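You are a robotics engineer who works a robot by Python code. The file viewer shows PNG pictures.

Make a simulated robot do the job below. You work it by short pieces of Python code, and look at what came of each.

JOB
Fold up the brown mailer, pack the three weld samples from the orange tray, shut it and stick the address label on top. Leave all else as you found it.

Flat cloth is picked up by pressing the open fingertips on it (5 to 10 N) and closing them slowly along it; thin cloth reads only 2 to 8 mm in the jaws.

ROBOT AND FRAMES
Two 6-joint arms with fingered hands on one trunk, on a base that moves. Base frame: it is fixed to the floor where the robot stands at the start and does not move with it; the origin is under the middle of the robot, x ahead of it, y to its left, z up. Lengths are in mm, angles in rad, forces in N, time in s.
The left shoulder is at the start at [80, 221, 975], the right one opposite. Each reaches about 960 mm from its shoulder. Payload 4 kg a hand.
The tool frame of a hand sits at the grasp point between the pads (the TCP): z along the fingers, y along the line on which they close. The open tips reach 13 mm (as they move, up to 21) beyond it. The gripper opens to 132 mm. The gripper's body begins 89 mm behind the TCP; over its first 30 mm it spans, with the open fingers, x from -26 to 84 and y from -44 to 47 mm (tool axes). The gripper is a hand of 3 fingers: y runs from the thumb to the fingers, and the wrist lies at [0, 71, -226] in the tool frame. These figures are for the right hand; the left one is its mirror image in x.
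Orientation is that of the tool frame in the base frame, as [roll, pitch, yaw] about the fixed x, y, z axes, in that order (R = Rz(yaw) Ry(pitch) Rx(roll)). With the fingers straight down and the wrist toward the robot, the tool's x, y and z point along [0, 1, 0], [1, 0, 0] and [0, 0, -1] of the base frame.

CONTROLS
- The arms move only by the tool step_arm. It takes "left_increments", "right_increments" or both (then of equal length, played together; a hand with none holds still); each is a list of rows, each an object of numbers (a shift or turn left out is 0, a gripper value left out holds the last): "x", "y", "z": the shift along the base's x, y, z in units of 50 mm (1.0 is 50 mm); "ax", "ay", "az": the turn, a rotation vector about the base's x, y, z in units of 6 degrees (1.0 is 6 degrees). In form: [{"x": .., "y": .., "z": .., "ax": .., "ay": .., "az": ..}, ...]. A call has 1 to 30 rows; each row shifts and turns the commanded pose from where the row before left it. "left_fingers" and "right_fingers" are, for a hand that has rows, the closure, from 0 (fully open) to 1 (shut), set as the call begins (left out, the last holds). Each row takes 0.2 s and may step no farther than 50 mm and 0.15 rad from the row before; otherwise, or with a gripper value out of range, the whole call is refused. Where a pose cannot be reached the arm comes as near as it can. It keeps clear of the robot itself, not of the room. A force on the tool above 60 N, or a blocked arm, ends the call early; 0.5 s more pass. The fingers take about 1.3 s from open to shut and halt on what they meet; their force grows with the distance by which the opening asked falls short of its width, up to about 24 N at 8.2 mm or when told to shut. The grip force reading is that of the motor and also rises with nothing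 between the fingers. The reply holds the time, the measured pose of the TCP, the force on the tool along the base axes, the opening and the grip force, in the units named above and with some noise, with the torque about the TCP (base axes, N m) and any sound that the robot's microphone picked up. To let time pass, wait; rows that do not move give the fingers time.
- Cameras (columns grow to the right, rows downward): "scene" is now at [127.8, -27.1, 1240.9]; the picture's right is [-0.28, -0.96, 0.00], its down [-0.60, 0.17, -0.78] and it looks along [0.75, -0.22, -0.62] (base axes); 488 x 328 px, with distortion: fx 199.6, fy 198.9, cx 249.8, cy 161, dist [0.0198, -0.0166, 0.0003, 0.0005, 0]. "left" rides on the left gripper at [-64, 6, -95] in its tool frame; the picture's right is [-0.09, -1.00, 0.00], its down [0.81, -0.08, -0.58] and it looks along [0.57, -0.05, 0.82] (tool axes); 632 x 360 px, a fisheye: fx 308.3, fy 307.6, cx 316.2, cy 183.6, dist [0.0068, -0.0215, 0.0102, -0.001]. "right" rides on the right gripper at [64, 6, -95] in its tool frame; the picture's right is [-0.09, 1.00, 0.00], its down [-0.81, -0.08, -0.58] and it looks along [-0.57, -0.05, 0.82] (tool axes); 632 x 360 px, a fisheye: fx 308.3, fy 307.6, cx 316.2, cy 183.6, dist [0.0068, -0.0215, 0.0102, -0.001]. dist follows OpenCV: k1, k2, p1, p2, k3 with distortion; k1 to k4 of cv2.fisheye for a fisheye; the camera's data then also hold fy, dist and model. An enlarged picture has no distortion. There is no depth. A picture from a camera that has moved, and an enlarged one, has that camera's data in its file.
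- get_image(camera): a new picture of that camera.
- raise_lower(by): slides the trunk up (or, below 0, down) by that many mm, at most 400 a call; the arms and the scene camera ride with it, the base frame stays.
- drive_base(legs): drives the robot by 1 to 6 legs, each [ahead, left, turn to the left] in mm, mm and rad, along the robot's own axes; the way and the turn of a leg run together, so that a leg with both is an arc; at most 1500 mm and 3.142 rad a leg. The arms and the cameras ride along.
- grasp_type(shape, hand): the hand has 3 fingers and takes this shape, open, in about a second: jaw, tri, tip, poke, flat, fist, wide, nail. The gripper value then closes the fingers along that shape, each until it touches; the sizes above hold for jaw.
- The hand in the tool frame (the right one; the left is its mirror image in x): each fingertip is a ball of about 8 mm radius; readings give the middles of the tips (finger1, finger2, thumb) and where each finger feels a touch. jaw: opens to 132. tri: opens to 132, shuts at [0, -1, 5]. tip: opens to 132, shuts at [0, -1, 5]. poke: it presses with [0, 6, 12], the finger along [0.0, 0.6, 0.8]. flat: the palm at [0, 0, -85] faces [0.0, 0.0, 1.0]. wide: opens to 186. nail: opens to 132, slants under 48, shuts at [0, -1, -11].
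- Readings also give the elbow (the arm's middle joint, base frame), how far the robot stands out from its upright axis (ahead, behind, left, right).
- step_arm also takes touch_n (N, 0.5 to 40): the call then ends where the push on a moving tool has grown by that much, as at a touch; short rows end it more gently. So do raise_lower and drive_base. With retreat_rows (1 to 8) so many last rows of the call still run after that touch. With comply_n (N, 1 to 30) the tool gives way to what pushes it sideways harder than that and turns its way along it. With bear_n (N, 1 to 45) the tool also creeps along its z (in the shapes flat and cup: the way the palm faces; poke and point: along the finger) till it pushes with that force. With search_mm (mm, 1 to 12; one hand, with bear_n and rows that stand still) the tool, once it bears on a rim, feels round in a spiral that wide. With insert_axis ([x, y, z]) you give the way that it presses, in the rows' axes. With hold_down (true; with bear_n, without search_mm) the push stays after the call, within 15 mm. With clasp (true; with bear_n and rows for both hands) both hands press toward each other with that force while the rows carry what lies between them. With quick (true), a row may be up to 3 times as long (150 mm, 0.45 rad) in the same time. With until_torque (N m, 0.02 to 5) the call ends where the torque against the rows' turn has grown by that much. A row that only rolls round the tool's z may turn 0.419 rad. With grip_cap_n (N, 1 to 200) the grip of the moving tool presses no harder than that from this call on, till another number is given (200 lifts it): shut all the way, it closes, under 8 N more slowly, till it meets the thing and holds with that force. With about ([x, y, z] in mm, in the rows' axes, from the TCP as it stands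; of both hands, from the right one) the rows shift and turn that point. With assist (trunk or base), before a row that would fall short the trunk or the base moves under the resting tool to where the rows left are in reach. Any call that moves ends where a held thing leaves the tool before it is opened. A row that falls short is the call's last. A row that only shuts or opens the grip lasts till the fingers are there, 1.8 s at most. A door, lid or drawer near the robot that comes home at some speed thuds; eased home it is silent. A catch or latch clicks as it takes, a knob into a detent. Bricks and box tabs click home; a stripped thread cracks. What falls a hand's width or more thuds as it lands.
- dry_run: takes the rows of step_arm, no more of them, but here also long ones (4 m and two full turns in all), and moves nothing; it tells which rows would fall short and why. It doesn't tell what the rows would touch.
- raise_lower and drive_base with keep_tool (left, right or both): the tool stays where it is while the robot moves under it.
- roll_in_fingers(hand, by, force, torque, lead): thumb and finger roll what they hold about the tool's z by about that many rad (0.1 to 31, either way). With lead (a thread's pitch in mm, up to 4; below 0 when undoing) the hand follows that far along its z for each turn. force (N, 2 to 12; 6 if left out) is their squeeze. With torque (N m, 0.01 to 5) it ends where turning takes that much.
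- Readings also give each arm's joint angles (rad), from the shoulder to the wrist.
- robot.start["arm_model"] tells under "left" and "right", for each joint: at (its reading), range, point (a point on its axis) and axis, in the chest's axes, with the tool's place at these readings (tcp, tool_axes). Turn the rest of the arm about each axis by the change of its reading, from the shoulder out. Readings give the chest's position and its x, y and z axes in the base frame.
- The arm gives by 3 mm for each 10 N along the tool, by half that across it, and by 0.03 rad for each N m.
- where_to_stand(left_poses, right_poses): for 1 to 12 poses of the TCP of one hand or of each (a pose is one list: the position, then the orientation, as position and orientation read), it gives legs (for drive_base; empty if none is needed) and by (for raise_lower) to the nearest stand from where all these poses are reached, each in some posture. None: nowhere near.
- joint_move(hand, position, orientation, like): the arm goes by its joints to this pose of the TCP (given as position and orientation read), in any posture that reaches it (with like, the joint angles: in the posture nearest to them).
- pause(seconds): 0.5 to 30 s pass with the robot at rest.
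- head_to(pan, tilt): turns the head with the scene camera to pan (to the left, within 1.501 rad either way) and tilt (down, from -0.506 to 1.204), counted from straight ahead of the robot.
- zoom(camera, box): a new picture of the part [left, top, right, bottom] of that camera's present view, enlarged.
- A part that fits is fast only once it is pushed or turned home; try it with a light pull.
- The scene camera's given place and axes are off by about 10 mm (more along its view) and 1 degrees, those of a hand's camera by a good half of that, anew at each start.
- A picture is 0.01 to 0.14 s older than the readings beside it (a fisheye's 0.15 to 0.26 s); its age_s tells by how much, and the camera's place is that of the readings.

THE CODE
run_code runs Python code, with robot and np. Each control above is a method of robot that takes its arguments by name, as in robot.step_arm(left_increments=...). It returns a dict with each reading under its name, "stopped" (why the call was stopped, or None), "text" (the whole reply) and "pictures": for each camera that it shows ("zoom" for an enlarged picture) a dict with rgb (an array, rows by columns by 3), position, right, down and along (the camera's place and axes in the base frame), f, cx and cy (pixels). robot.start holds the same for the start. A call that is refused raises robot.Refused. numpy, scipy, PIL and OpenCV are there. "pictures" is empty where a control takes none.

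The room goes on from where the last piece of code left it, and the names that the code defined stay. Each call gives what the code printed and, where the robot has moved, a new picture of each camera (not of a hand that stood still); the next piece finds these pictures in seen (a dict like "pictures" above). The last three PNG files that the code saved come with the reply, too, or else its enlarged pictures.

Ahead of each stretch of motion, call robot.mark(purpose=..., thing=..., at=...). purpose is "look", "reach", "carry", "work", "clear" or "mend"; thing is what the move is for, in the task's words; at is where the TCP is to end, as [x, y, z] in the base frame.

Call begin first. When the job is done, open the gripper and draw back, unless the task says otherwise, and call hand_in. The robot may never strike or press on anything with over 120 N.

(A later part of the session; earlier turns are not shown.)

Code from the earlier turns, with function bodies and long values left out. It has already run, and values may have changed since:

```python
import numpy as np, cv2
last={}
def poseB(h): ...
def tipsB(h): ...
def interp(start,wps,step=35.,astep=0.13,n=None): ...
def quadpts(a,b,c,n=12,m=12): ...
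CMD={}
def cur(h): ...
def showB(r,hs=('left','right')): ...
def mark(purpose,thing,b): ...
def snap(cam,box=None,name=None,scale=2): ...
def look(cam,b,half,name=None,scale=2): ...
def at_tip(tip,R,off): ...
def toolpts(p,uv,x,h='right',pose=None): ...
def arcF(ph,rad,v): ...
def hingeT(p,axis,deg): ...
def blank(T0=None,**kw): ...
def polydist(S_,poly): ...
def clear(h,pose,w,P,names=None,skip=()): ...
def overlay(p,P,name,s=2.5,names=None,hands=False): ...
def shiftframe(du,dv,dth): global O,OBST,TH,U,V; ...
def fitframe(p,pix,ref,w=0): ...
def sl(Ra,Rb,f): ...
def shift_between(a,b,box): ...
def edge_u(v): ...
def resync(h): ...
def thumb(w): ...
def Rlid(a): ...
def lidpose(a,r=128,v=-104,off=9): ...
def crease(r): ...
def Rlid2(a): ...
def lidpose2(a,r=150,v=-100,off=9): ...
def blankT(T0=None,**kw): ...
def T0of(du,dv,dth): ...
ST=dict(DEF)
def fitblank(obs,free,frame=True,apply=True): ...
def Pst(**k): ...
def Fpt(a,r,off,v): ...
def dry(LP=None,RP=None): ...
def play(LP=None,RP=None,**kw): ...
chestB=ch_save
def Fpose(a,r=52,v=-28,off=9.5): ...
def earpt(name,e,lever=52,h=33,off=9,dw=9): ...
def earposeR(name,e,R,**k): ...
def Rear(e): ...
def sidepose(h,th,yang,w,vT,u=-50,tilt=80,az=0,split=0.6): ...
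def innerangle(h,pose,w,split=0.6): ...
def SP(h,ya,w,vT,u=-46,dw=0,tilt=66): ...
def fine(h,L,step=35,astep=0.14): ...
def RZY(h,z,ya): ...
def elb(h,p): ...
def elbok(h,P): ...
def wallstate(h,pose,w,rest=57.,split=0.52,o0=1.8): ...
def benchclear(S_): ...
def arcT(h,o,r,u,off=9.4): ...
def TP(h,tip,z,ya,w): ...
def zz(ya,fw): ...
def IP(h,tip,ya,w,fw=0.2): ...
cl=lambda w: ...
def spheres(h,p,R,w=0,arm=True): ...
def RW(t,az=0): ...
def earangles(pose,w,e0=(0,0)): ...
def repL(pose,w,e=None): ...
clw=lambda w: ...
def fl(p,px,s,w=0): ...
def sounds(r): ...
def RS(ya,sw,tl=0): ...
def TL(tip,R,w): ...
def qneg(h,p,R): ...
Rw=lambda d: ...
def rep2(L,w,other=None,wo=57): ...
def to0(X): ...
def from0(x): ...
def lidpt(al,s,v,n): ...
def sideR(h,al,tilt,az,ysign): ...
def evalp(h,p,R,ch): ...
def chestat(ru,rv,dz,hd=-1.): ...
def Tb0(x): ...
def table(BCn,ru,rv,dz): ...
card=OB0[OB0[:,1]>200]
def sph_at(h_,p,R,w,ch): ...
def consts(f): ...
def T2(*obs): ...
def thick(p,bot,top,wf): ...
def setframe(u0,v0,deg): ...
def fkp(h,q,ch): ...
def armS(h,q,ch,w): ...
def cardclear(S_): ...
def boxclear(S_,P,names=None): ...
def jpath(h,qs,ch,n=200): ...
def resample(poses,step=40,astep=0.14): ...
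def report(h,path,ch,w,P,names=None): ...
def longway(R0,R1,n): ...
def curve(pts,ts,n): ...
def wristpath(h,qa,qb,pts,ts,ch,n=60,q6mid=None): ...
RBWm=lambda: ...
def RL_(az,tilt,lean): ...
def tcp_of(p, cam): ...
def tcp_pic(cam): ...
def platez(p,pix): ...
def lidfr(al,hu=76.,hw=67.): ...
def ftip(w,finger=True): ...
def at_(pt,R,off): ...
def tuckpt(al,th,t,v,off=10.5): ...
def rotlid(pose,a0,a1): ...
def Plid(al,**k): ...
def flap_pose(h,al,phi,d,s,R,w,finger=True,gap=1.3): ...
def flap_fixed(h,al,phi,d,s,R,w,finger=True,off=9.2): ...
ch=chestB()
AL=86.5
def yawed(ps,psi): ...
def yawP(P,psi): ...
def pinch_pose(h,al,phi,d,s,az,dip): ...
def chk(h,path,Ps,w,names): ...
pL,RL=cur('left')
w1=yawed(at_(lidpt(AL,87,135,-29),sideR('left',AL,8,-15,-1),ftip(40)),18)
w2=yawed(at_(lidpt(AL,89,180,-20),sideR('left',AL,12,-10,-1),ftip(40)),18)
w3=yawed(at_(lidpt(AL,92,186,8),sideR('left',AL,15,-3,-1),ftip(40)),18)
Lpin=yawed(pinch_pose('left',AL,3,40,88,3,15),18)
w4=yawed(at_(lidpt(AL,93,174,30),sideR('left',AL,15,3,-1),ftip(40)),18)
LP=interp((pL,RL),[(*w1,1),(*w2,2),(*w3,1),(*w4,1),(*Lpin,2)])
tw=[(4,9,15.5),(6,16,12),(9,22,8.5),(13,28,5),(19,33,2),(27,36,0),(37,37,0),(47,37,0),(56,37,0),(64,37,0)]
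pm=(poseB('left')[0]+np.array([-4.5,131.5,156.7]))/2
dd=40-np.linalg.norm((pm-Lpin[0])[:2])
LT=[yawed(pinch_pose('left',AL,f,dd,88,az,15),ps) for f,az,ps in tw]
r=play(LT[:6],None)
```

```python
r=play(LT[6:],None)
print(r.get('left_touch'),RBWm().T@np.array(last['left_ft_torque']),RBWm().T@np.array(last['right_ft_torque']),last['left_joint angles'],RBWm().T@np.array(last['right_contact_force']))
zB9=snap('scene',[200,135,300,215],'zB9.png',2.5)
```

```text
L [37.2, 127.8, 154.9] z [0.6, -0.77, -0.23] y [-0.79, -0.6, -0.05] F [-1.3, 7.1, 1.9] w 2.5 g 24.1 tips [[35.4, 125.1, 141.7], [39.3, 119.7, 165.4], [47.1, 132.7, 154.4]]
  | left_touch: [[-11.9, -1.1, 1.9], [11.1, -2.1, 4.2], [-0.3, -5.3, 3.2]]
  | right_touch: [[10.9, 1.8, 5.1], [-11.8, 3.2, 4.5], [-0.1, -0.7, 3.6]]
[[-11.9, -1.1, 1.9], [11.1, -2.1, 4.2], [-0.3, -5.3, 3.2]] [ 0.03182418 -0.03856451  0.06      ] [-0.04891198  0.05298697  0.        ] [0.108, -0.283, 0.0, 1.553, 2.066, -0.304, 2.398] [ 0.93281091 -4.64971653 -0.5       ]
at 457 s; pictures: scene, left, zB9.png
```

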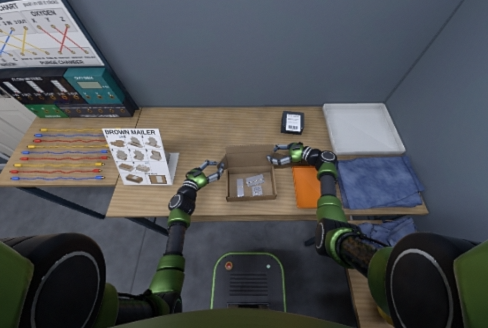

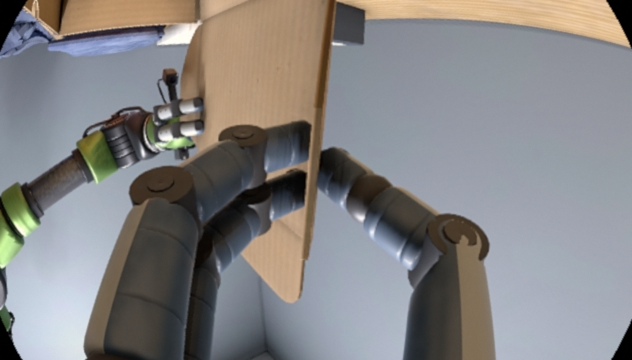

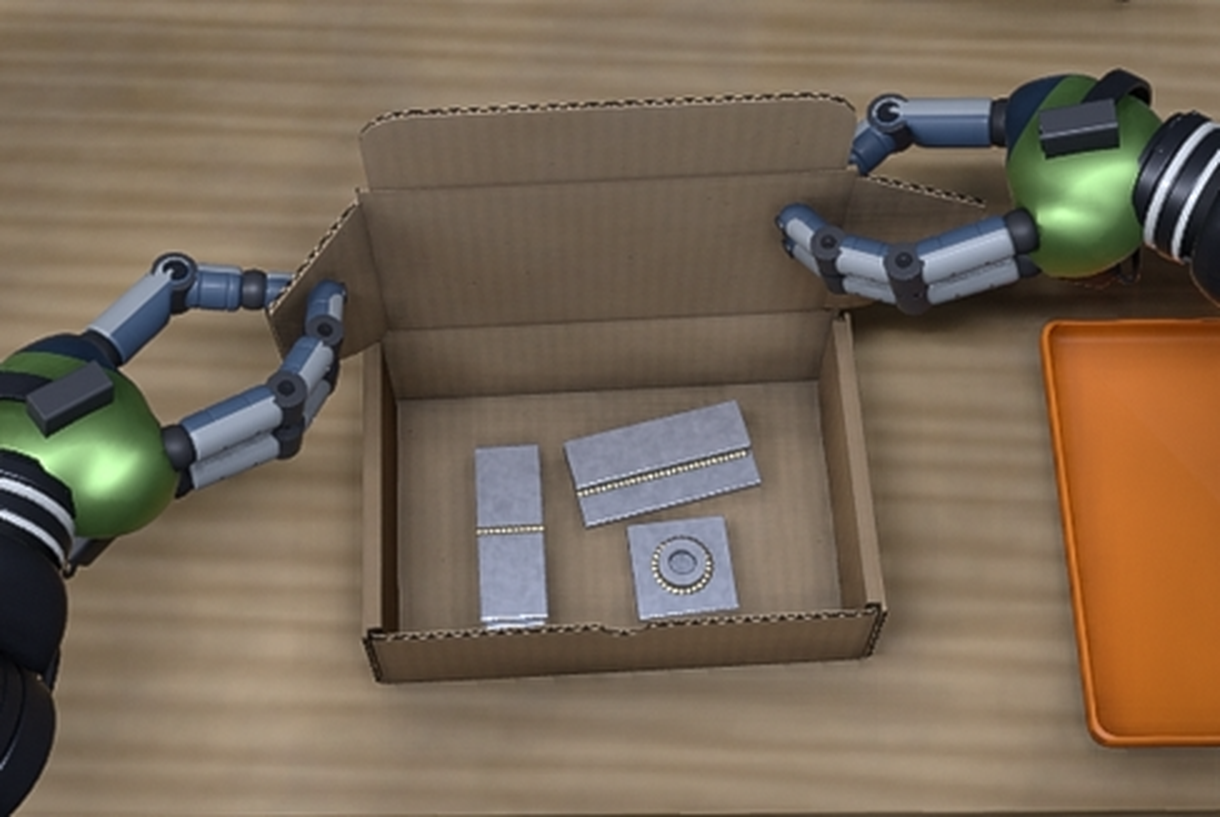

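```python
LA_=[pinch_pose('left',AL,f,dd,88,az,15) for f,az in ((74,36.5),(83,36))]
sL=lambda az,dip=15: sideR('left',AL,dip,az,-1)
LB=[flap_fixed('left',AL,f,d,87,sL(az),30,False,8.5) for f,d,az in ((76,38,34),(88,37,32),(100,36,30),(110,35,28))]
LC=[flap_fixed('left',AL,f,d,87,sL(az),30,False,9.5) for f,d,az in ((85,38,22),(58,42,15))]+[at_(lidpt(AL,87,v,n),sL(az),ftip(30)) for v,n,az in ((152,66,12),(176,50,12))]
chk('left',LB+LC,[Plid(AL,dL=f) for f in (76,88,100,110,85,58,40,40)],30,['dL','lid','bL'])
print(dry(LA_+LB+LC,None))
r=play(LA_,None,quiet=True)
r=play(LB,None,lf=cl(30))
print(r.get('left_touch'),RBWm().T@np.array(last['left_ft_torque']),RBWm().T@np.array(last['right_contact_force']))
zB9=snap('scene',[200,135,300,215],'zB9.png',2.5)
```

```text
0 [ 14. 111. 151.] m 0.63 [ 0.08 -0.32  1.56  2.09 -0.34  2.37] card 185 {'dL': 0.2, 'lid': 31.9, 'bL': 62.2}
1 [ 12. 104. 151.] m 0.59 [ 0.08 -0.31  1.56  2.03 -0.37  2.41] card 188 {'dL': 0.7, 'lid': 31.2, 'bL': 63.2}
2 [ 11.  97. 151.] m 0.55 [ 0.08 -0.3   1.55  1.98 -0.39  2.45] card 190 {'dL': 1.2, 'lid': 30.3, 'bL': 64.6}
3 [ 12.  92. 151.] m 0.51 [ 0.08 -0.28  1.54  1.93 -0.42  2.5 ] card 190 {'dL': 1.7, 'lid': 29.2, 'bL': 65.6}
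4 [ 10. 111. 151.] m 0.37 [ 0.21 -0.24  1.51  1.74 -0.64  2.63] card 167 {'dL': 1.7, 'lid': 32.3, 'bL': 61.4}
5 [ 16. 132. 151.] m 0.31 [ 0.32 -0.15  1.43  1.62 -0.85  2.69] card 137 {'dL': 0.8, 'lid': 35.8, 'bL': 63.3}
6 [ 26. 162. 152.] m 0.30 [ 0.4  -0.07  1.36  1.58 -0.98  2.7 ] card 105 {'dL': 13.5, 'lid': 54.3, 'bL': 74.8}
7 [ 42. 186. 153.] m 0.31 [ 0.45 -0.    1.29  1.56 -1.03  2.69] card 79 {'dL': 18.1, 'lid': 74.6, 'bL': 89.5}
True
L [12.5, 94.8, 152.7] z [0.47, -0.85, -0.24] y [-0.88, -0.48, -0.05] F [-1.4, 3.8, 1.1] w 41.1 g 0.1 tips [[-6.9, 82.7, 138.6], [-6.6, 75.9, 161.7], [45.6, 107.1, 153.9]]
  | left_touch: [-, -, [4.9, -38.1, 15.1]]
  | right_touch: [[11.0, 1.6, 4.9], [-12.1, 3.6, 3.7], [0.4, -1.0, 4.2]]
[None, None, [4.9, -38.1, 15.1]] [-0.05565231 -0.01740172  0.19      ] [ 1.81071507 -5.27364304 -0.2       ]
at 460 s; pictures: scene, left, zB9.png
```

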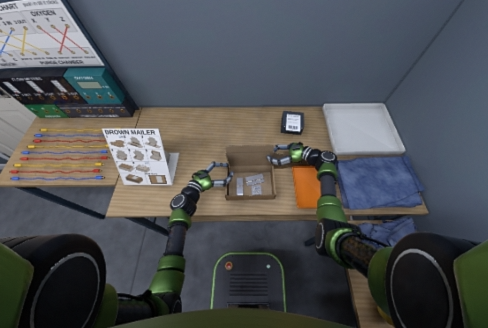

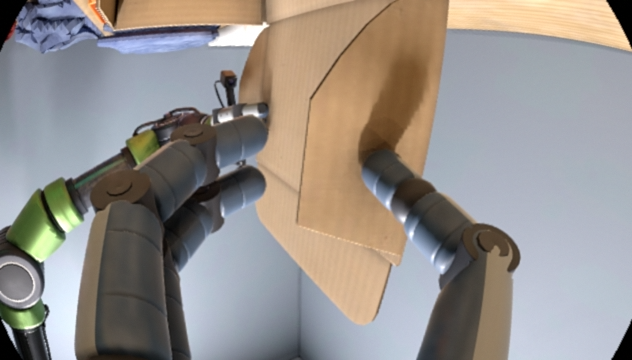

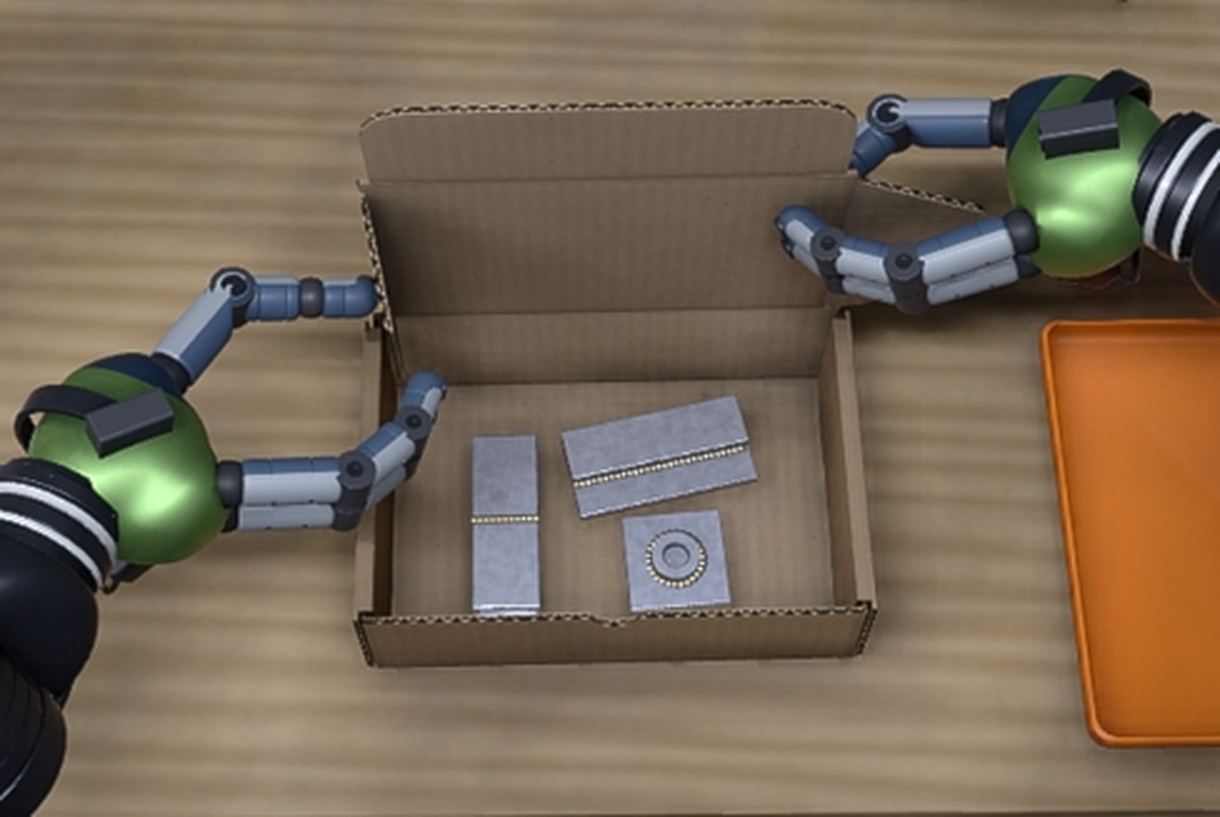

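```python
r=play(LC,None,lf=cl(38))
zB9=snap('scene',[200,135,300,215],'zB9.png',2.5)
zL4=snap('left',None,'zL4.png',2)
```

```text
L [42.3, 185.6, 152.9] z [0.21, -0.94, -0.25] y [-0.98, -0.2, -0.06] F [0.5, -0.0, 0.3] w 38.5 g 0.1 tips [[17.2, 178.5, 138.5], [16.8, 171.9, 160.8], [71.6, 188.7, 153.4]]
  | right_touch: [[11.5, 1.7, 4.8], [-12.7, 2.9, 4.5], [0.5, 0.0, 3.8]]
at 462 s; pictures: scene, left, zB9.png, zL4.png
```

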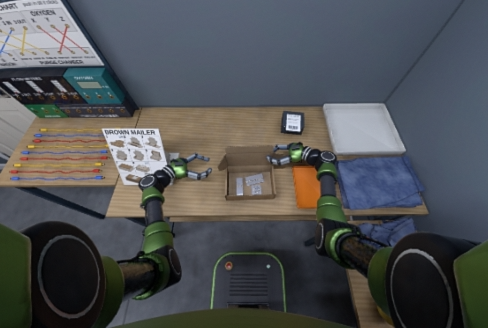

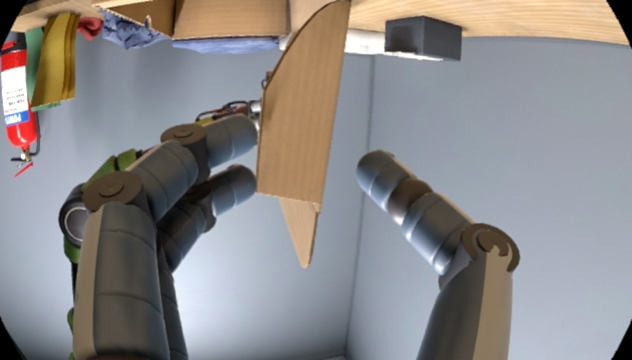

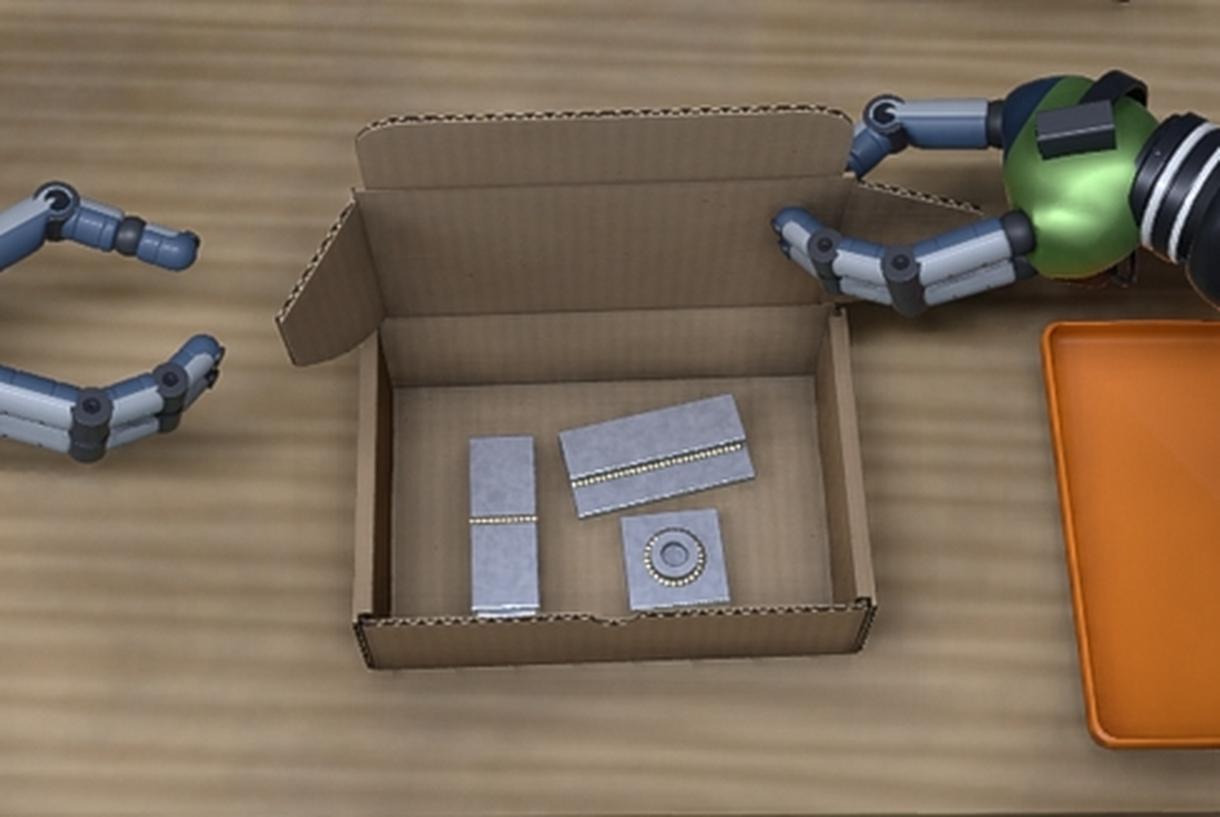

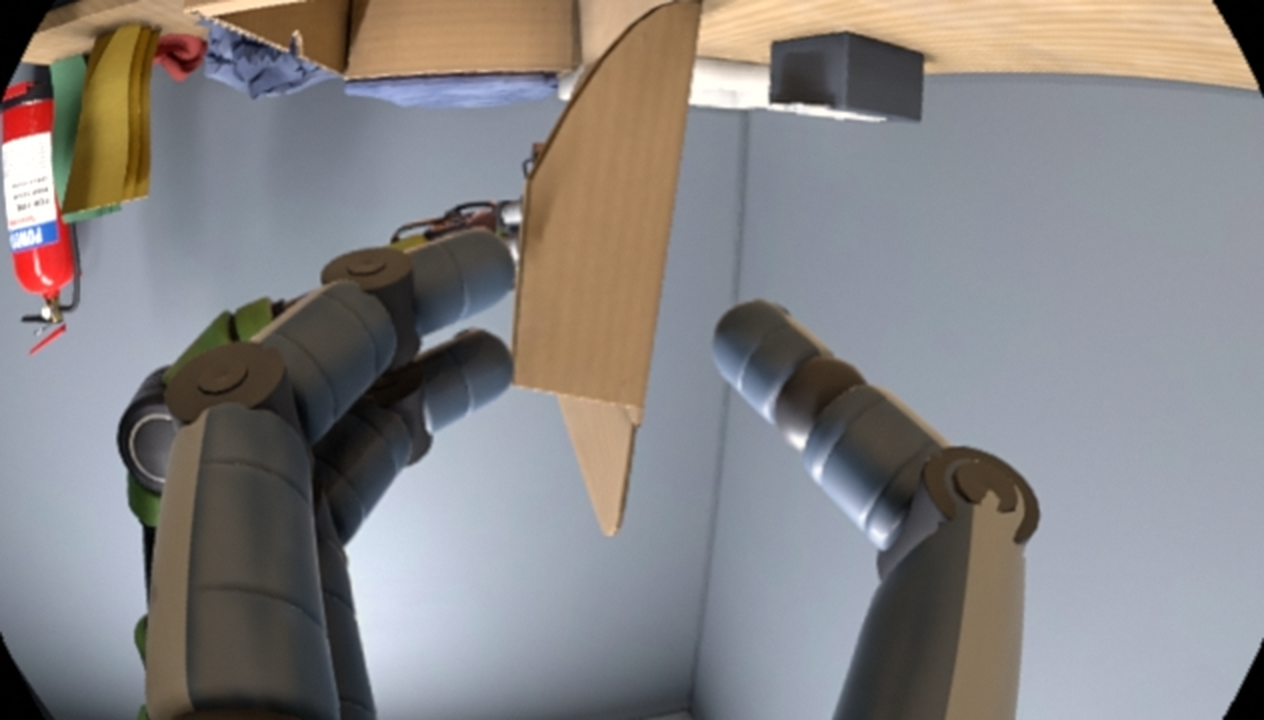

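```python
obs=[(zB9,2.5,[('lid',(288,104),(356,189)),('lid',(288,-104),(852,174)),('dL',(259,163.5),(277,322)),('dL',(205,163.5),(293,363)),('dR',(259,-163.5),(979,209)),('F',(-142,-112),(867,605)),('base',(-75,-115),(861,649)),('F',(-142,112),(360,622)),('base',(-75,115),(369,666)),('base',(73.5,-107),(815,376)),('base',(73.5,107),(392,387))]),
     (zL4,2,[('dL',(259,163.5),(514,384)),('dL',(205,163.5),(526,180)),('lid',(288,104),(638,422))])]
ST['dL']=50
fitblank(obs,['lid','dL','dR'],apply=True); cardB=Tb0(card); ch=chestB()
print(poseB('right')[0],cur('right')[0],poseB('left')[0],cur('left')[0])
AL=180-ST['B']-ST['lid']; print(AL)
```

```text
frame [ 2.  -0.3 -0.3] {'lid': 6.6, 'dL': 51.9, 'dR': 4.5} resid mm [1.6, 0.6, 2.2, 0.5, 1.3, 1.9, 4.1, 2.0, 1.4, 1.9, 1.5, 1.5, 1.1, 2.4]
[ 70.2722907  -89.02340795 167.22305551] [ 70.4024223  -87.38706624 165.92224213] [ 39.47015909 186.12353223 152.92305551] [ 39.61192476 186.04951665 153.40702835]
84.93248442175693
at 462 s; pictures: none, as the robot has not moved
```

```python
AL=86.; W_=46
sL=lambda az,dip: sideR('left',AL,dip,az,-1)
arc=[(48,54,8,12),(62,52,6,10),(76,50,4,9),(90,48,2,8),(103,46,0,7),(115,45,0,6),(126,45,0,6)]
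LP=[at_(lidpt(AL,86,168,33),sL(10,14),ftip(W_))]+[flap_fixed('left',AL,f,d,85,sL(az,dip),W_,True,8.5) for f,d,az,dip in arc]
chk('left',LP,[Plid(AL,dL=max(52,f)) for f in [52]+[a[0] for a in arc]],W_,['dL','lid'])
r=play(LP,None,lf=cl(W_))
print(r.get('left_touch'),RBWm().T@np.array(last['left_ft_torque']),RBWm().T@np.array(last['right_contact_force']))
zB9=snap('scene',[200,135,300,215],'zB9.png',2.5)
```

```text
0 [ 67. 178. 154.] m 0.35 [ 0.41  0.1   1.16  1.61 -1.03  2.65] card 63 {'dL': 21.5, 'lid': 60.8}
1 [ 66. 156. 153.] m 0.38 [ 0.36  0.11  1.12  1.65 -1.03  2.62] card 70 {'dL': 3.7, 'lid': 43.9}
2 [ 59. 144. 152.] m 0.40 [ 0.35  0.12  1.08  1.69 -1.07  2.6 ] card 74 {'dL': -0.1, 'lid': 36.1}
3 [ 54. 131. 151.] m 0.41 [ 0.32  0.13  1.06  1.7  -1.08  2.59] card 71 {'dL': -0.2, 'lid': 22.1}
4 [ 53. 119. 151.] m 0.43 [ 0.29  0.14  1.02  1.72 -1.1   2.57] card 67 {'dL': -0.2, 'lid': 10.5}
5 [ 55. 107. 151.] m 0.44 [ 0.27  0.17  0.97  1.73 -1.12  2.56] card 61 {'dL': -0.0, 'lid': 7.6}
6 [ 57.  98. 151.] m 0.46 [ 0.24  0.18  0.95  1.77 -1.11  2.54] card 62 {'dL': 0.2, 'lid': 9.9}
7 [ 60.  89. 152.] m 0.47 [ 0.22  0.19  0.94  1.78 -1.09  2.54] card 64 {'dL': 0.2, 'lid': 12.9}
L [59.5, 91.0, 151.2] z [0.0, -0.99, -0.11] y [-1.0, 0.01, -0.07] F [-0.5, 1.9, -0.8] w 46.0 g 0.0 tips [[29.4, 87.4, 135.9], [26.4, 84.5, 161.0], [91.6, 87.4, 152.8]]
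  | left_touch: [-, [15.2, 32.4, 14.6], -]
  | right_touch: [[11.3, 2.6, 5.0], [-11.7, 3.3, 3.7], [0.1, -1.2, 3.6]]
[None, [15.2, 32.4, 14.6], None] [-0.02638644 -0.02457145 -0.06      ] [ 1.61282411 -0.99939901 -0.3       ]
at 464 s; pictures: scene, left, zB9.png
```

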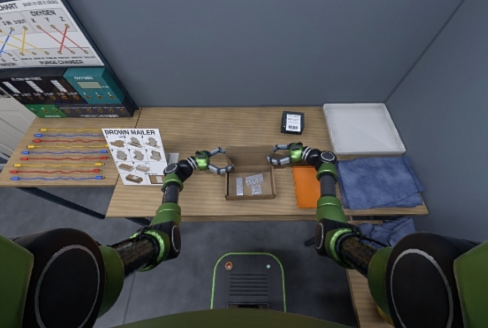

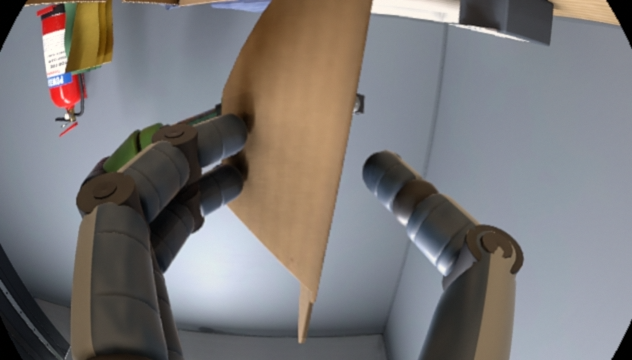

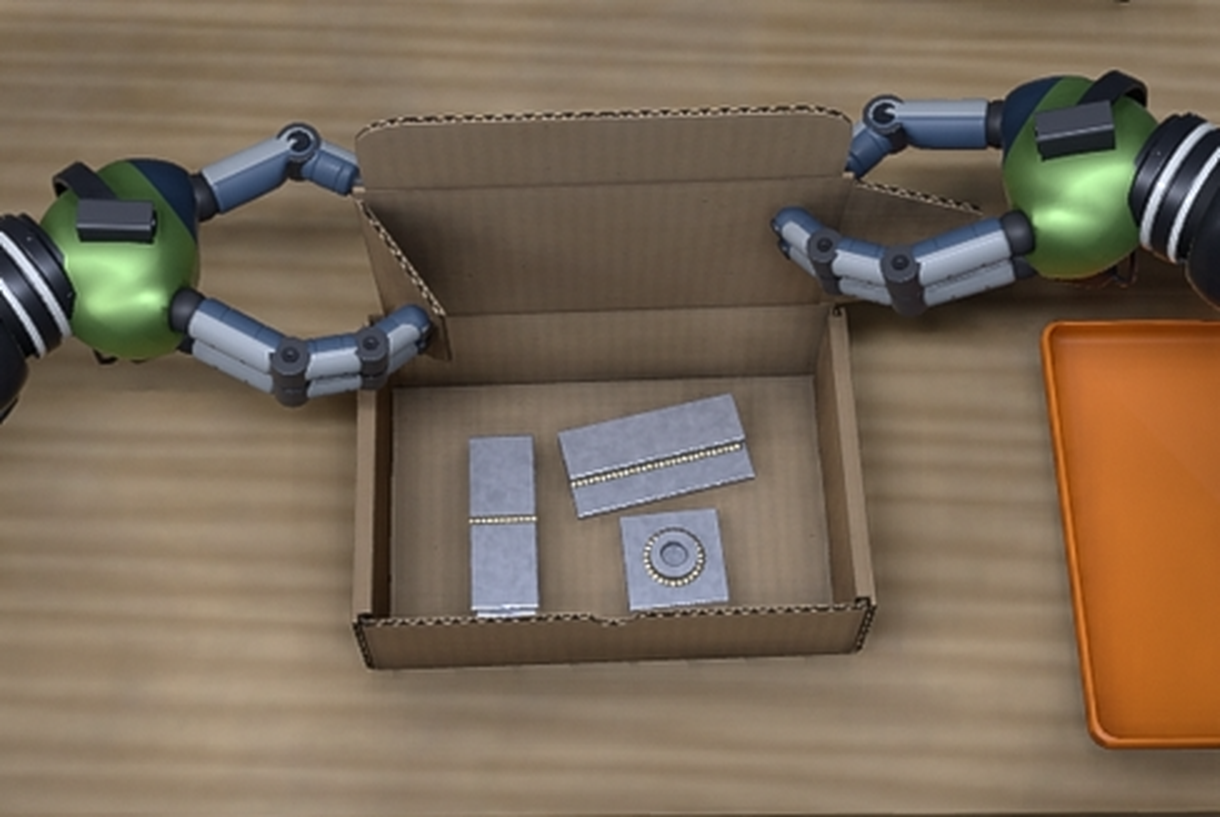

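```python
p0,R0=cur('left'); pf=at_(lidpt(AL,85,62,1.5),R0,np.array([0,0,4.5]))[0]; print(p0,pf)
LP=[(p0+(pf-p0)*f,R0) for f in (0.25,0.5,0.72,0.88,1,1,1)]
r=play(LP,None,lf=1.0,grip_cap_n=12)
print(last['left_fingertips'],r.get('left_touch'),RBWm().T@np.array(last['left_ft_torque']),RBWm().T@np.array(last['right_contact_force']))
zB9=snap('scene',[200,135,300,215],'zB9.png',2.5)
```

```text
[ 59.95691047  89.39891758 151.60963779] [ 68.54154174  66.47534853 152.15754183]
L [69.7, 67.3, 152.9] z [0.0, -0.99, -0.11] y [-1.0, 0.0, -0.07] F [1.3, -1.4, 0.2] w 21.9 g 12.0 tips [[45.5, 63.4, 138.8], [40.4, 62.9, 161.5], [77.2, 65.1, 153.0]]
  | left_mean force: [-0.75, 1.08, -0.07]
  | left_touch: [[-10.7, 19.0, 6.3], [12.6, 20.8, 6.8], [0.4, -0.4, 3.4]]
  | right_mean force: [0.29, -0.59, 0.27]
  | right_touch: [[11.3, 1.5, 5.5], [-11.6, 3.9, 3.8], [0.3, -0.1, 4.5]]
[[-11.9, 25.0, 5.4], [11.0, 28.6, 3.3], [-0.2, -7.5, 2.2]] [[-10.7, 19.0, 6.3], [12.6, 20.8, 6.8], [0.4, -0.4, 3.4]] [-0.0268804   0.01665665 -0.01      ] [-0.46994815  2.78372929  0.6       ]
at 467 s; pictures: scene, left, zB9.png
```

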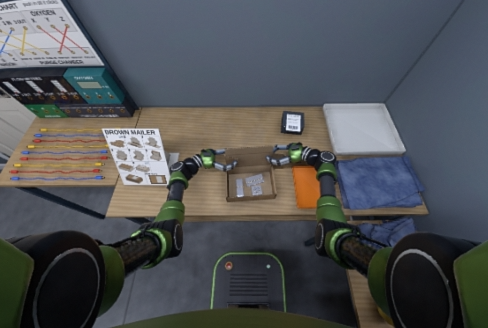

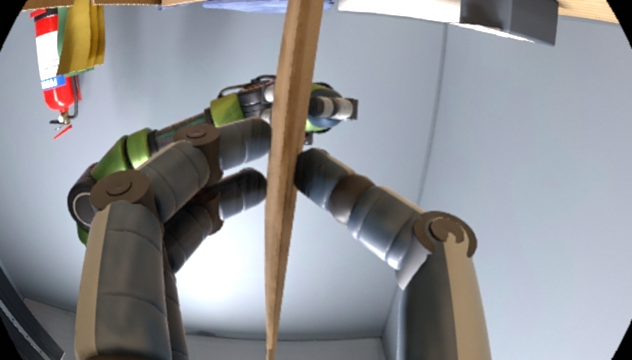

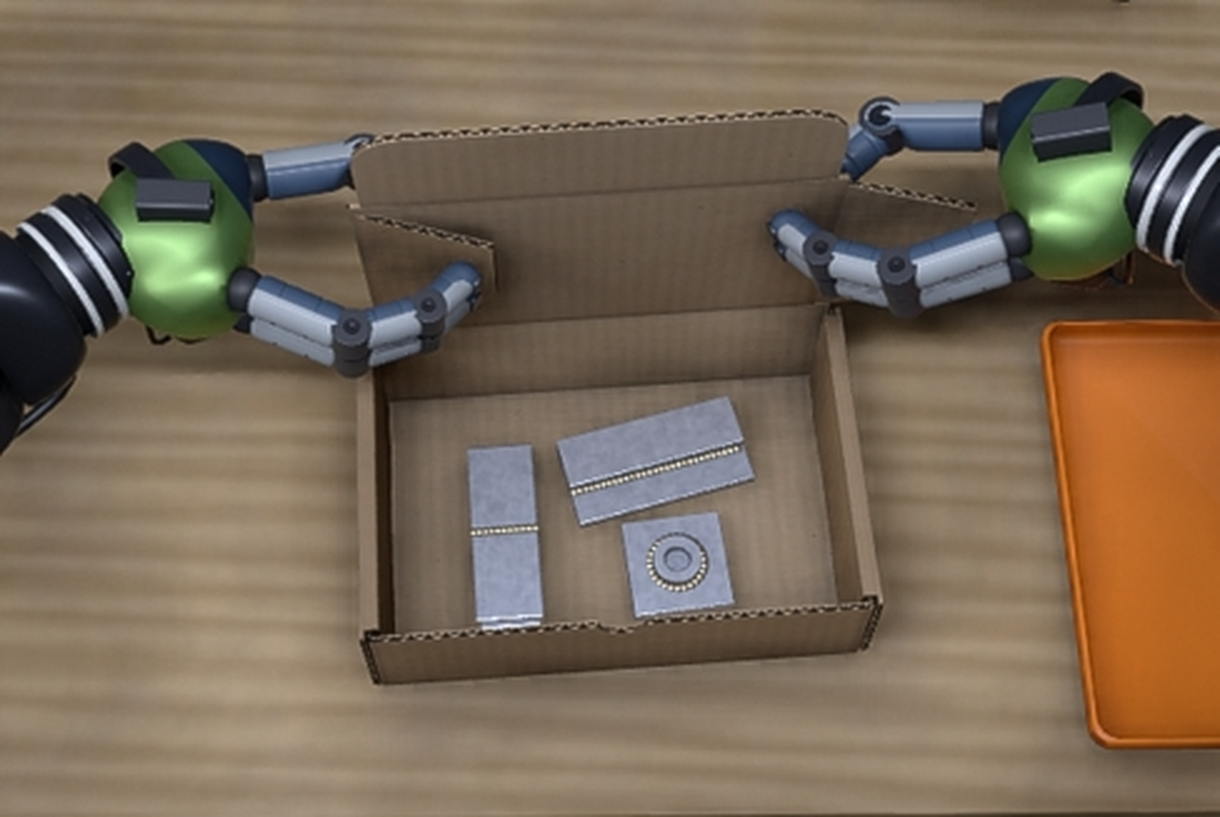

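```python
ST['dL']=155
obs=[(zB9,2.5,[('lid',(288,104),(350,206)),('lid',(288,-104),(846,177)),('dL',(259,163.5),(493,245)),('dR',(259,-163.5),(975,206)),('F',(-142,-112),(872,603)),('base',(-75,-115),(866,647)),('F',(-142,112),(366,636)),('base',(-75,115),(375,683)),('base',(73.5,-107),(809,374)),('base',(73.5,107),(390,401))])]
fitblank(obs,['lid','dL','dR'],apply=True); cardB=Tb0(card); ch=chestB()
print(poseB('right')[0],cur('right')[0],poseB('left')[0],cur('left')[0],tipsB('left'),tipsB('right'))
AL=86.
sR=lambda az,dip=15,al=None: sideR('right',AL if al is None else al,dip,az,-1)
Rpin=pinch_pose('right',AL,4,37,92,2,15)
twR=[(7,12),(12,21),(19,29),(28,35),(39,37),(51,37),(63,37),(74,36.5),(83,36)]
RT=[pinch_pose('right',AL,f,37,92,az,15) for f,az in twR]
RB=[flap_fixed('right',AL,f,d,91,sR(az),30,False,8.5) for f,d,az in ((76,39,34),(88,38,31),(100,37,28),(110,36,25))]
chk('right',[Rpin]+RT+RB,[Plid(AL,dR=f) for f in [4]+[t[0] for t in twR]+[76,88,100,110]],10,['lid','bR'])
print(dry(None,interp(cur('right'),[(*Rpin,2)])+RT+RB))
```

```text
frame [-3.6 -0.1  2.3] {'lid': 7.5, 'dL': 170.8, 'dR': 4.0} resid mm [0.1, 0.4, 1.0, 0.4, 1.2, 3.5, 2.0, 1.5, 1.5, 0.9]
[ 70.72010571 -90.96258037 165.22305551] [ 70.48021983 -90.1455267  165.92224213] [ 75.90737866  64.49131054 152.92305551] [ 74.75511826  63.66874702 152.15754183] [[ 51.64953013  61.55829443 138.82609835]
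 [ 46.48844222  61.25810568 161.52087877]
 [ 83.31735213  61.99751071 152.98011329]] [[ 63.85872606 -88.76380103 151.73873726]
 [ 61.86692199 -83.77158841 175.42946392]
 [ 76.87707731 -87.85763946 163.45075681]]
0 [  67. -145.  160.] m 0.39 [ 0.33  0.27  0.96  1.54 -1.19  2.62] card 515 {'lid': 28.2, 'bR': 76.9}
1 [  64. -145.  160.] m 0.33 [ 0.32  0.14  1.13  1.58 -1.03  2.67] card 513 {'lid': 26.6, 'bR': 76.0}
2 [  60. -144.  159.] m 0.32 [ 0.31  0.03  1.26  1.63 -0.86  2.69] card 511 {'lid': 25.8, 'bR': 75.0}
3 [  55. -143.  159.] m 0.33 [ 0.27 -0.07  1.36  1.7  -0.7   2.67] card 509 {'lid': 25.7, 'bR': 73.9}
4 [  50. -140.  159.] m 0.37 [ 0.23 -0.14  1.42  1.78 -0.56  2.63] card 506 {'lid': 26.4, 'bR': 72.7}
5 [  44. -136.  158.] m 0.40 [ 0.21 -0.17  1.45  1.82 -0.51  2.6 ] card 503 {'lid': 28.5, 'bR': 71.2}
6 [  38. -131.  158.] m 0.41 [ 0.2  -0.19  1.47  1.83 -0.5   2.59] card 499 {'lid': 28.9, 'bR': 69.6}
7 [  34. -124.  157.] m 0.43 [ 0.18 -0.2   1.48  1.85 -0.48  2.57] card 493 {'lid': 26.5, 'bR': 68.4}
8 [  31. -118.  157.] m 0.43 [ 0.17 -0.21  1.49  1.86 -0.48  2.57] card 487 {'lid': 24.1, 'bR': 67.8}
9 [  30. -112.  157.] m 0.44 [ 0.15 -0.21  1.49  1.87 -0.47  2.56] card 482 {'lid': 22.3, 'bR': 67.9}
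10 [  12. -111.  155.] m 0.43 [ 0.18 -0.24  1.5   1.83 -0.54  2.58] card 484 {'lid': 39.3, 'bR': 65.4}
11 [  10. -105.  155.] m 0.40 [ 0.19 -0.22  1.49  1.79 -0.59  2.6 ] card 479 {'lid': 40.3, 'bR': 65.9}
12 [  9. -98. 155.] m 0.38 [ 0.19 -0.2   1.48  1.75 -0.64  2.63] card 473 {'lid': 40.7, 'bR': 67.0}
13 [ 10. -93. 155.] m 0.36 [ 0.19 -0.18  1.46  1.72 -0.69  2.65] card 468 {'lid': 39.2, 'bR': 67.9}
True
at 467 s; pictures: scene
```

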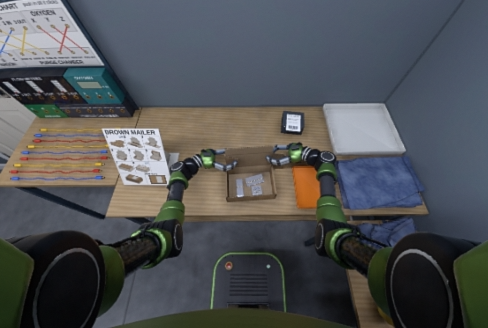

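```python
shiftframe(1.2,0,-1.2); cardB=Tb0(card); ch=chestB(); AL=86.3
print(tipsB('left')[2],tipsB('right')[2],lidpt(AL,85,0,-9),lidpt(AL,97,0,-8))
Rpin=pinch_pose('right',AL,4,37,92,2,15)
RT=[pinch_pose('right',AL,f,37,92,az,15) for f,az in twR]
RB=[flap_fixed('right',AL,f,d,91,sR(az),30,False,8.5) for f,d,az in ((76,39,34),(88,38,31),(100,37,28),(110,36,25))]
mark('reach','right dust flap',Rpin[0])
r=play(None,[cur('right')]+interp(cur('right'),[(*Rpin,3)]),rf=cl(24),quiet=True)
r=play(None,[cur('right')]*3,rf=1.0)
print(r.get('right_touch'))
mark('work','right dust flap',RB[-1][0])
r=play(None,RT)
print(r.get('right_touch'),RBWm().T@np.array(last['right_ft_torque']),RBWm().T@np.array(last['left_contact_force']),last['left_gripper_width'])
zB9=snap('scene',[200,135,300,215],'zB9.png',2.5)
```

```text
[ 80.80096454  63.70364969 152.98011329] [ 77.50043165 -86.2535097  163.45075681] [ 79.49599436   0.         152.40361833] [ 77.72369105   0.         164.31407344]
R [68.2, -145.6, 161.1] z [0.05, 0.96, -0.26] y [-1.0, 0.03, -0.06] F [0.2, 2.0, 0.2] w 0.1 g 24.2 tips [[60.4, -143.3, 147.2], [58.5, -138.2, 171.1], [73.1, -143.1, 161.0]]
  | left_mean force: [-0.45, 0.91, 0.35]
  | left_touch: [[-11.4, 13.7, 4.6], [12.2, 14.6, 4.5], [-0.2, 5.1, 3.5]]
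  | right_mean force: [-0.07, 0.43, -0.03]
  | right_touch: [[10.9, 3.2, 5.3], [-11.7, 4.2, 4.3], [-1.0, 0.5, 3.7]]
[[10.9, 3.2, 5.3], [-11.7, 4.2, 4.3], [-1.0, 0.5, 3.7]]
Traceback (most recent call last):
  File "code245", line 11, in <module>
    r=play(None,RT)
  File "code71", line 15, in play
    r=_play(LP,RP,**kw)
Refused: row 1 steps farther than a row can; nothing moved
at 472 s; pictures: scene, right, left
```

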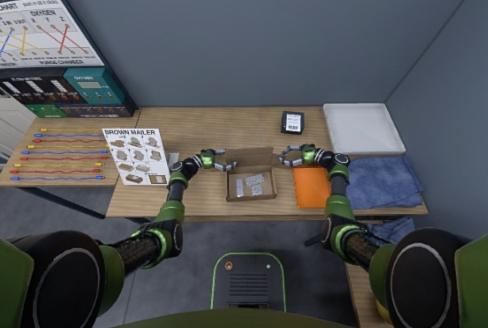

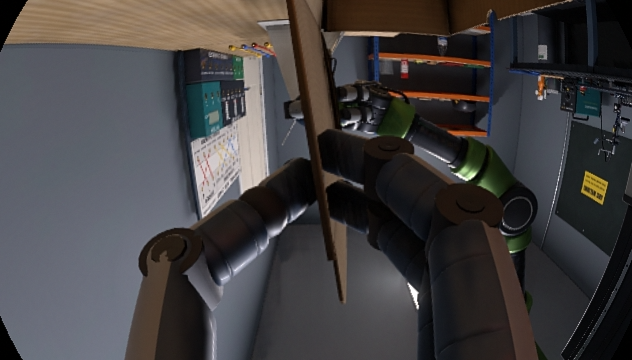

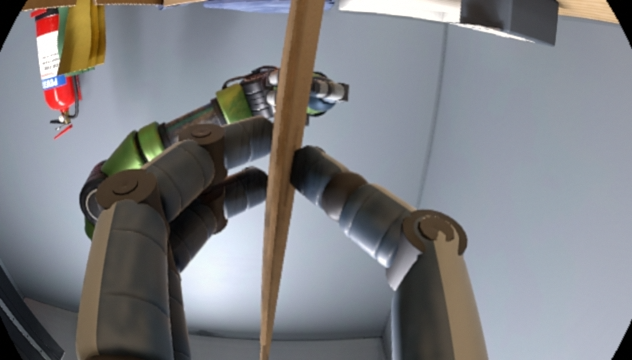

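```python
print(last['left_fingertips'],last['left_gripper_width'],tipsB('left'))
r=play(None,fine('right',RT,astep=0.145))
print(r.get('right_touch'),RBWm().T@np.array(last['right_ft_torque']),RBWm().T@np.array(last['left_contact_force']),last['left_gripper_width'],tipsB('left'))
zB9=snap('scene',[200,135,300,215],'zB9.png',2.5)
```

```text
[[-12.1, 18.8, 5.0], [11.5, 20.9, 3.8], [0.0, -1.5, 3.2]] 9.3 [[ 54.18577068  62.35090788 138.19168297]
 [ 50.4655019   60.93481821 161.57895067]
 [ 73.61892844  62.30244088 151.7596611 ]]
R [30.3, -118.8, 158.9] z [0.6, 0.77, -0.22] y [-0.8, 0.6, -0.04] F [1.1, -12.4, 0.0] w 0.6 g 24.0 tips [[24.5, -109.9, 145.8], [26.5, -107.5, 169.3], [35.7, -120.1, 158.9]]
  | left_touch: [[-10.9, 12.8, 4.5], [11.9, 14.5, 5.0], [0.1, 4.5, 3.1]]
  | right_touch: [[12.1, 7.1, 2.3], [-11.3, 5.0, 2.8], [-3.1, -1.5, 8.3]]
[[12.1, 7.1, 2.3], [-11.3, 5.0, 2.8], [-3.1, -1.5, 8.3]] [ 0.05340715  0.00690481 -0.31      ] [-1.09616759  9.78204562  2.        ] 9.5 [[ 54.13690079  66.8662706  137.30554555]
 [ 51.54133969  63.40608932 161.54910569]
 [ 75.1683932   65.49742525 152.22340697]]
at 474 s; pictures: scene, right, zB9.png
```

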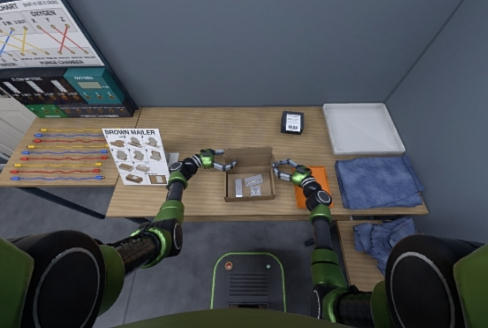

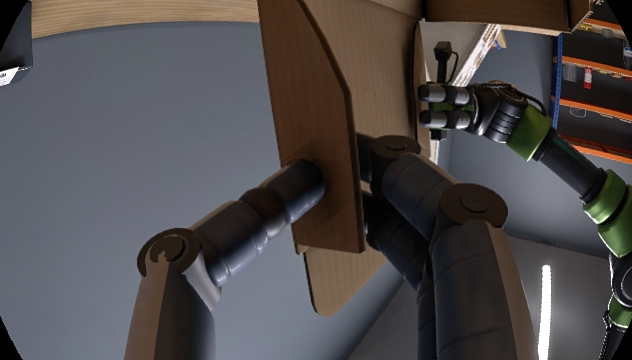

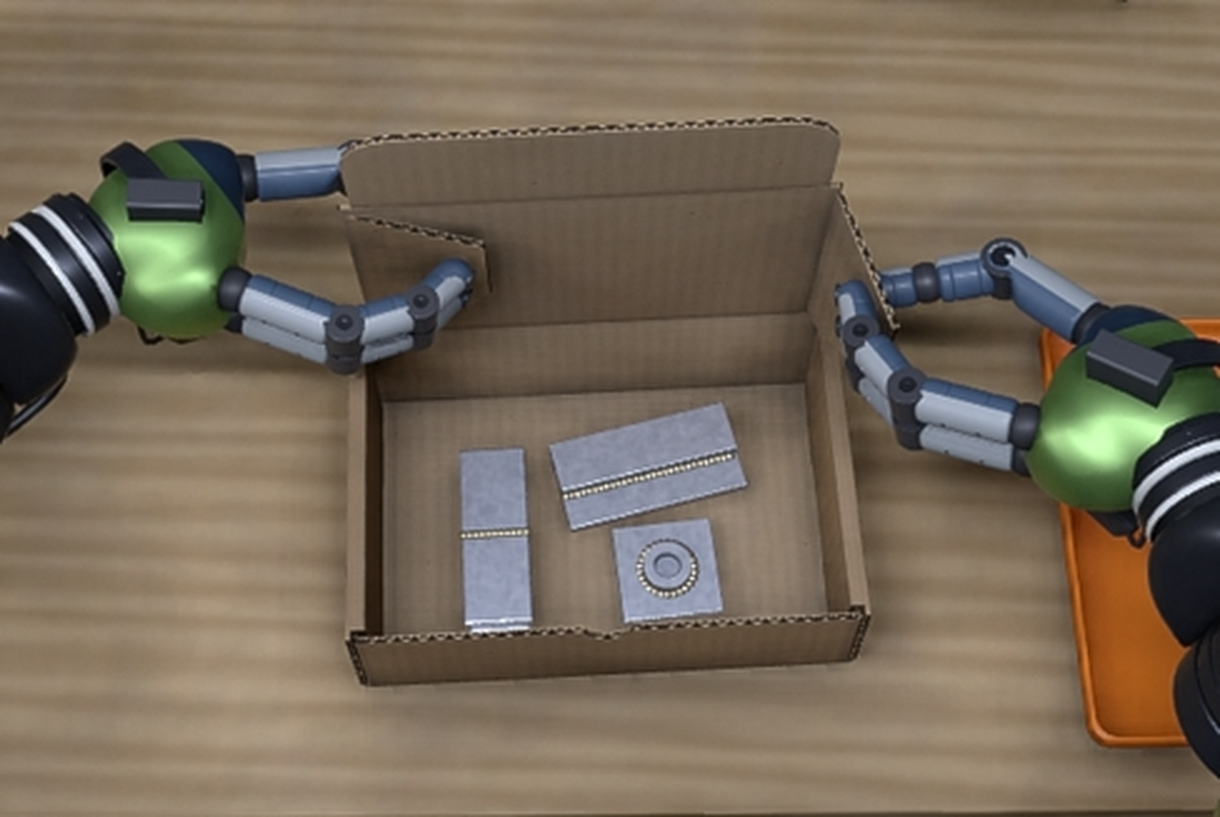

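```python
r=play(None,fine('right',RB,astep=0.145),rf=cl(30))
print(r.get('right_touch'),RBWm().T@np.array(last['left_contact_force']),last['left_gripper_width'],tipsB('left'))
zB9=snap('scene',[200,135,300,215],'zB9.png',2.5)
zR14=snap('right',None,'zR14.png',2)
```

```text
R [9.2, -88.0, 155.7] z [0.42, 0.88, -0.23] y [-0.91, 0.42, -0.06] F [-2.5, -2.5, 1.4] w 36.8 g 0.1 tips [[-10.2, -76.4, 141.6], [-9.7, -71.1, 164.9], [36.2, -96.7, 156.3]]
  | left_touch: [[-10.5, 13.2, 4.3], [12.0, 14.0, 4.9], [-0.5, 4.1, 2.7]]
  | right_touch: [-, -, [-4.8, -29.8, 13.7]]
[None, None, [-4.8, -29.8, 13.7]] [2.02686415 5.46734138 0.5       ] 9.7 [[ 53.99734562  66.05256664 137.20805202]
 [ 50.31865023  63.08779498 160.92676466]
 [ 73.95537682  65.19339525 151.62882922]]
at 476 s; pictures: scene, right, zB9.png, zR14.png
```

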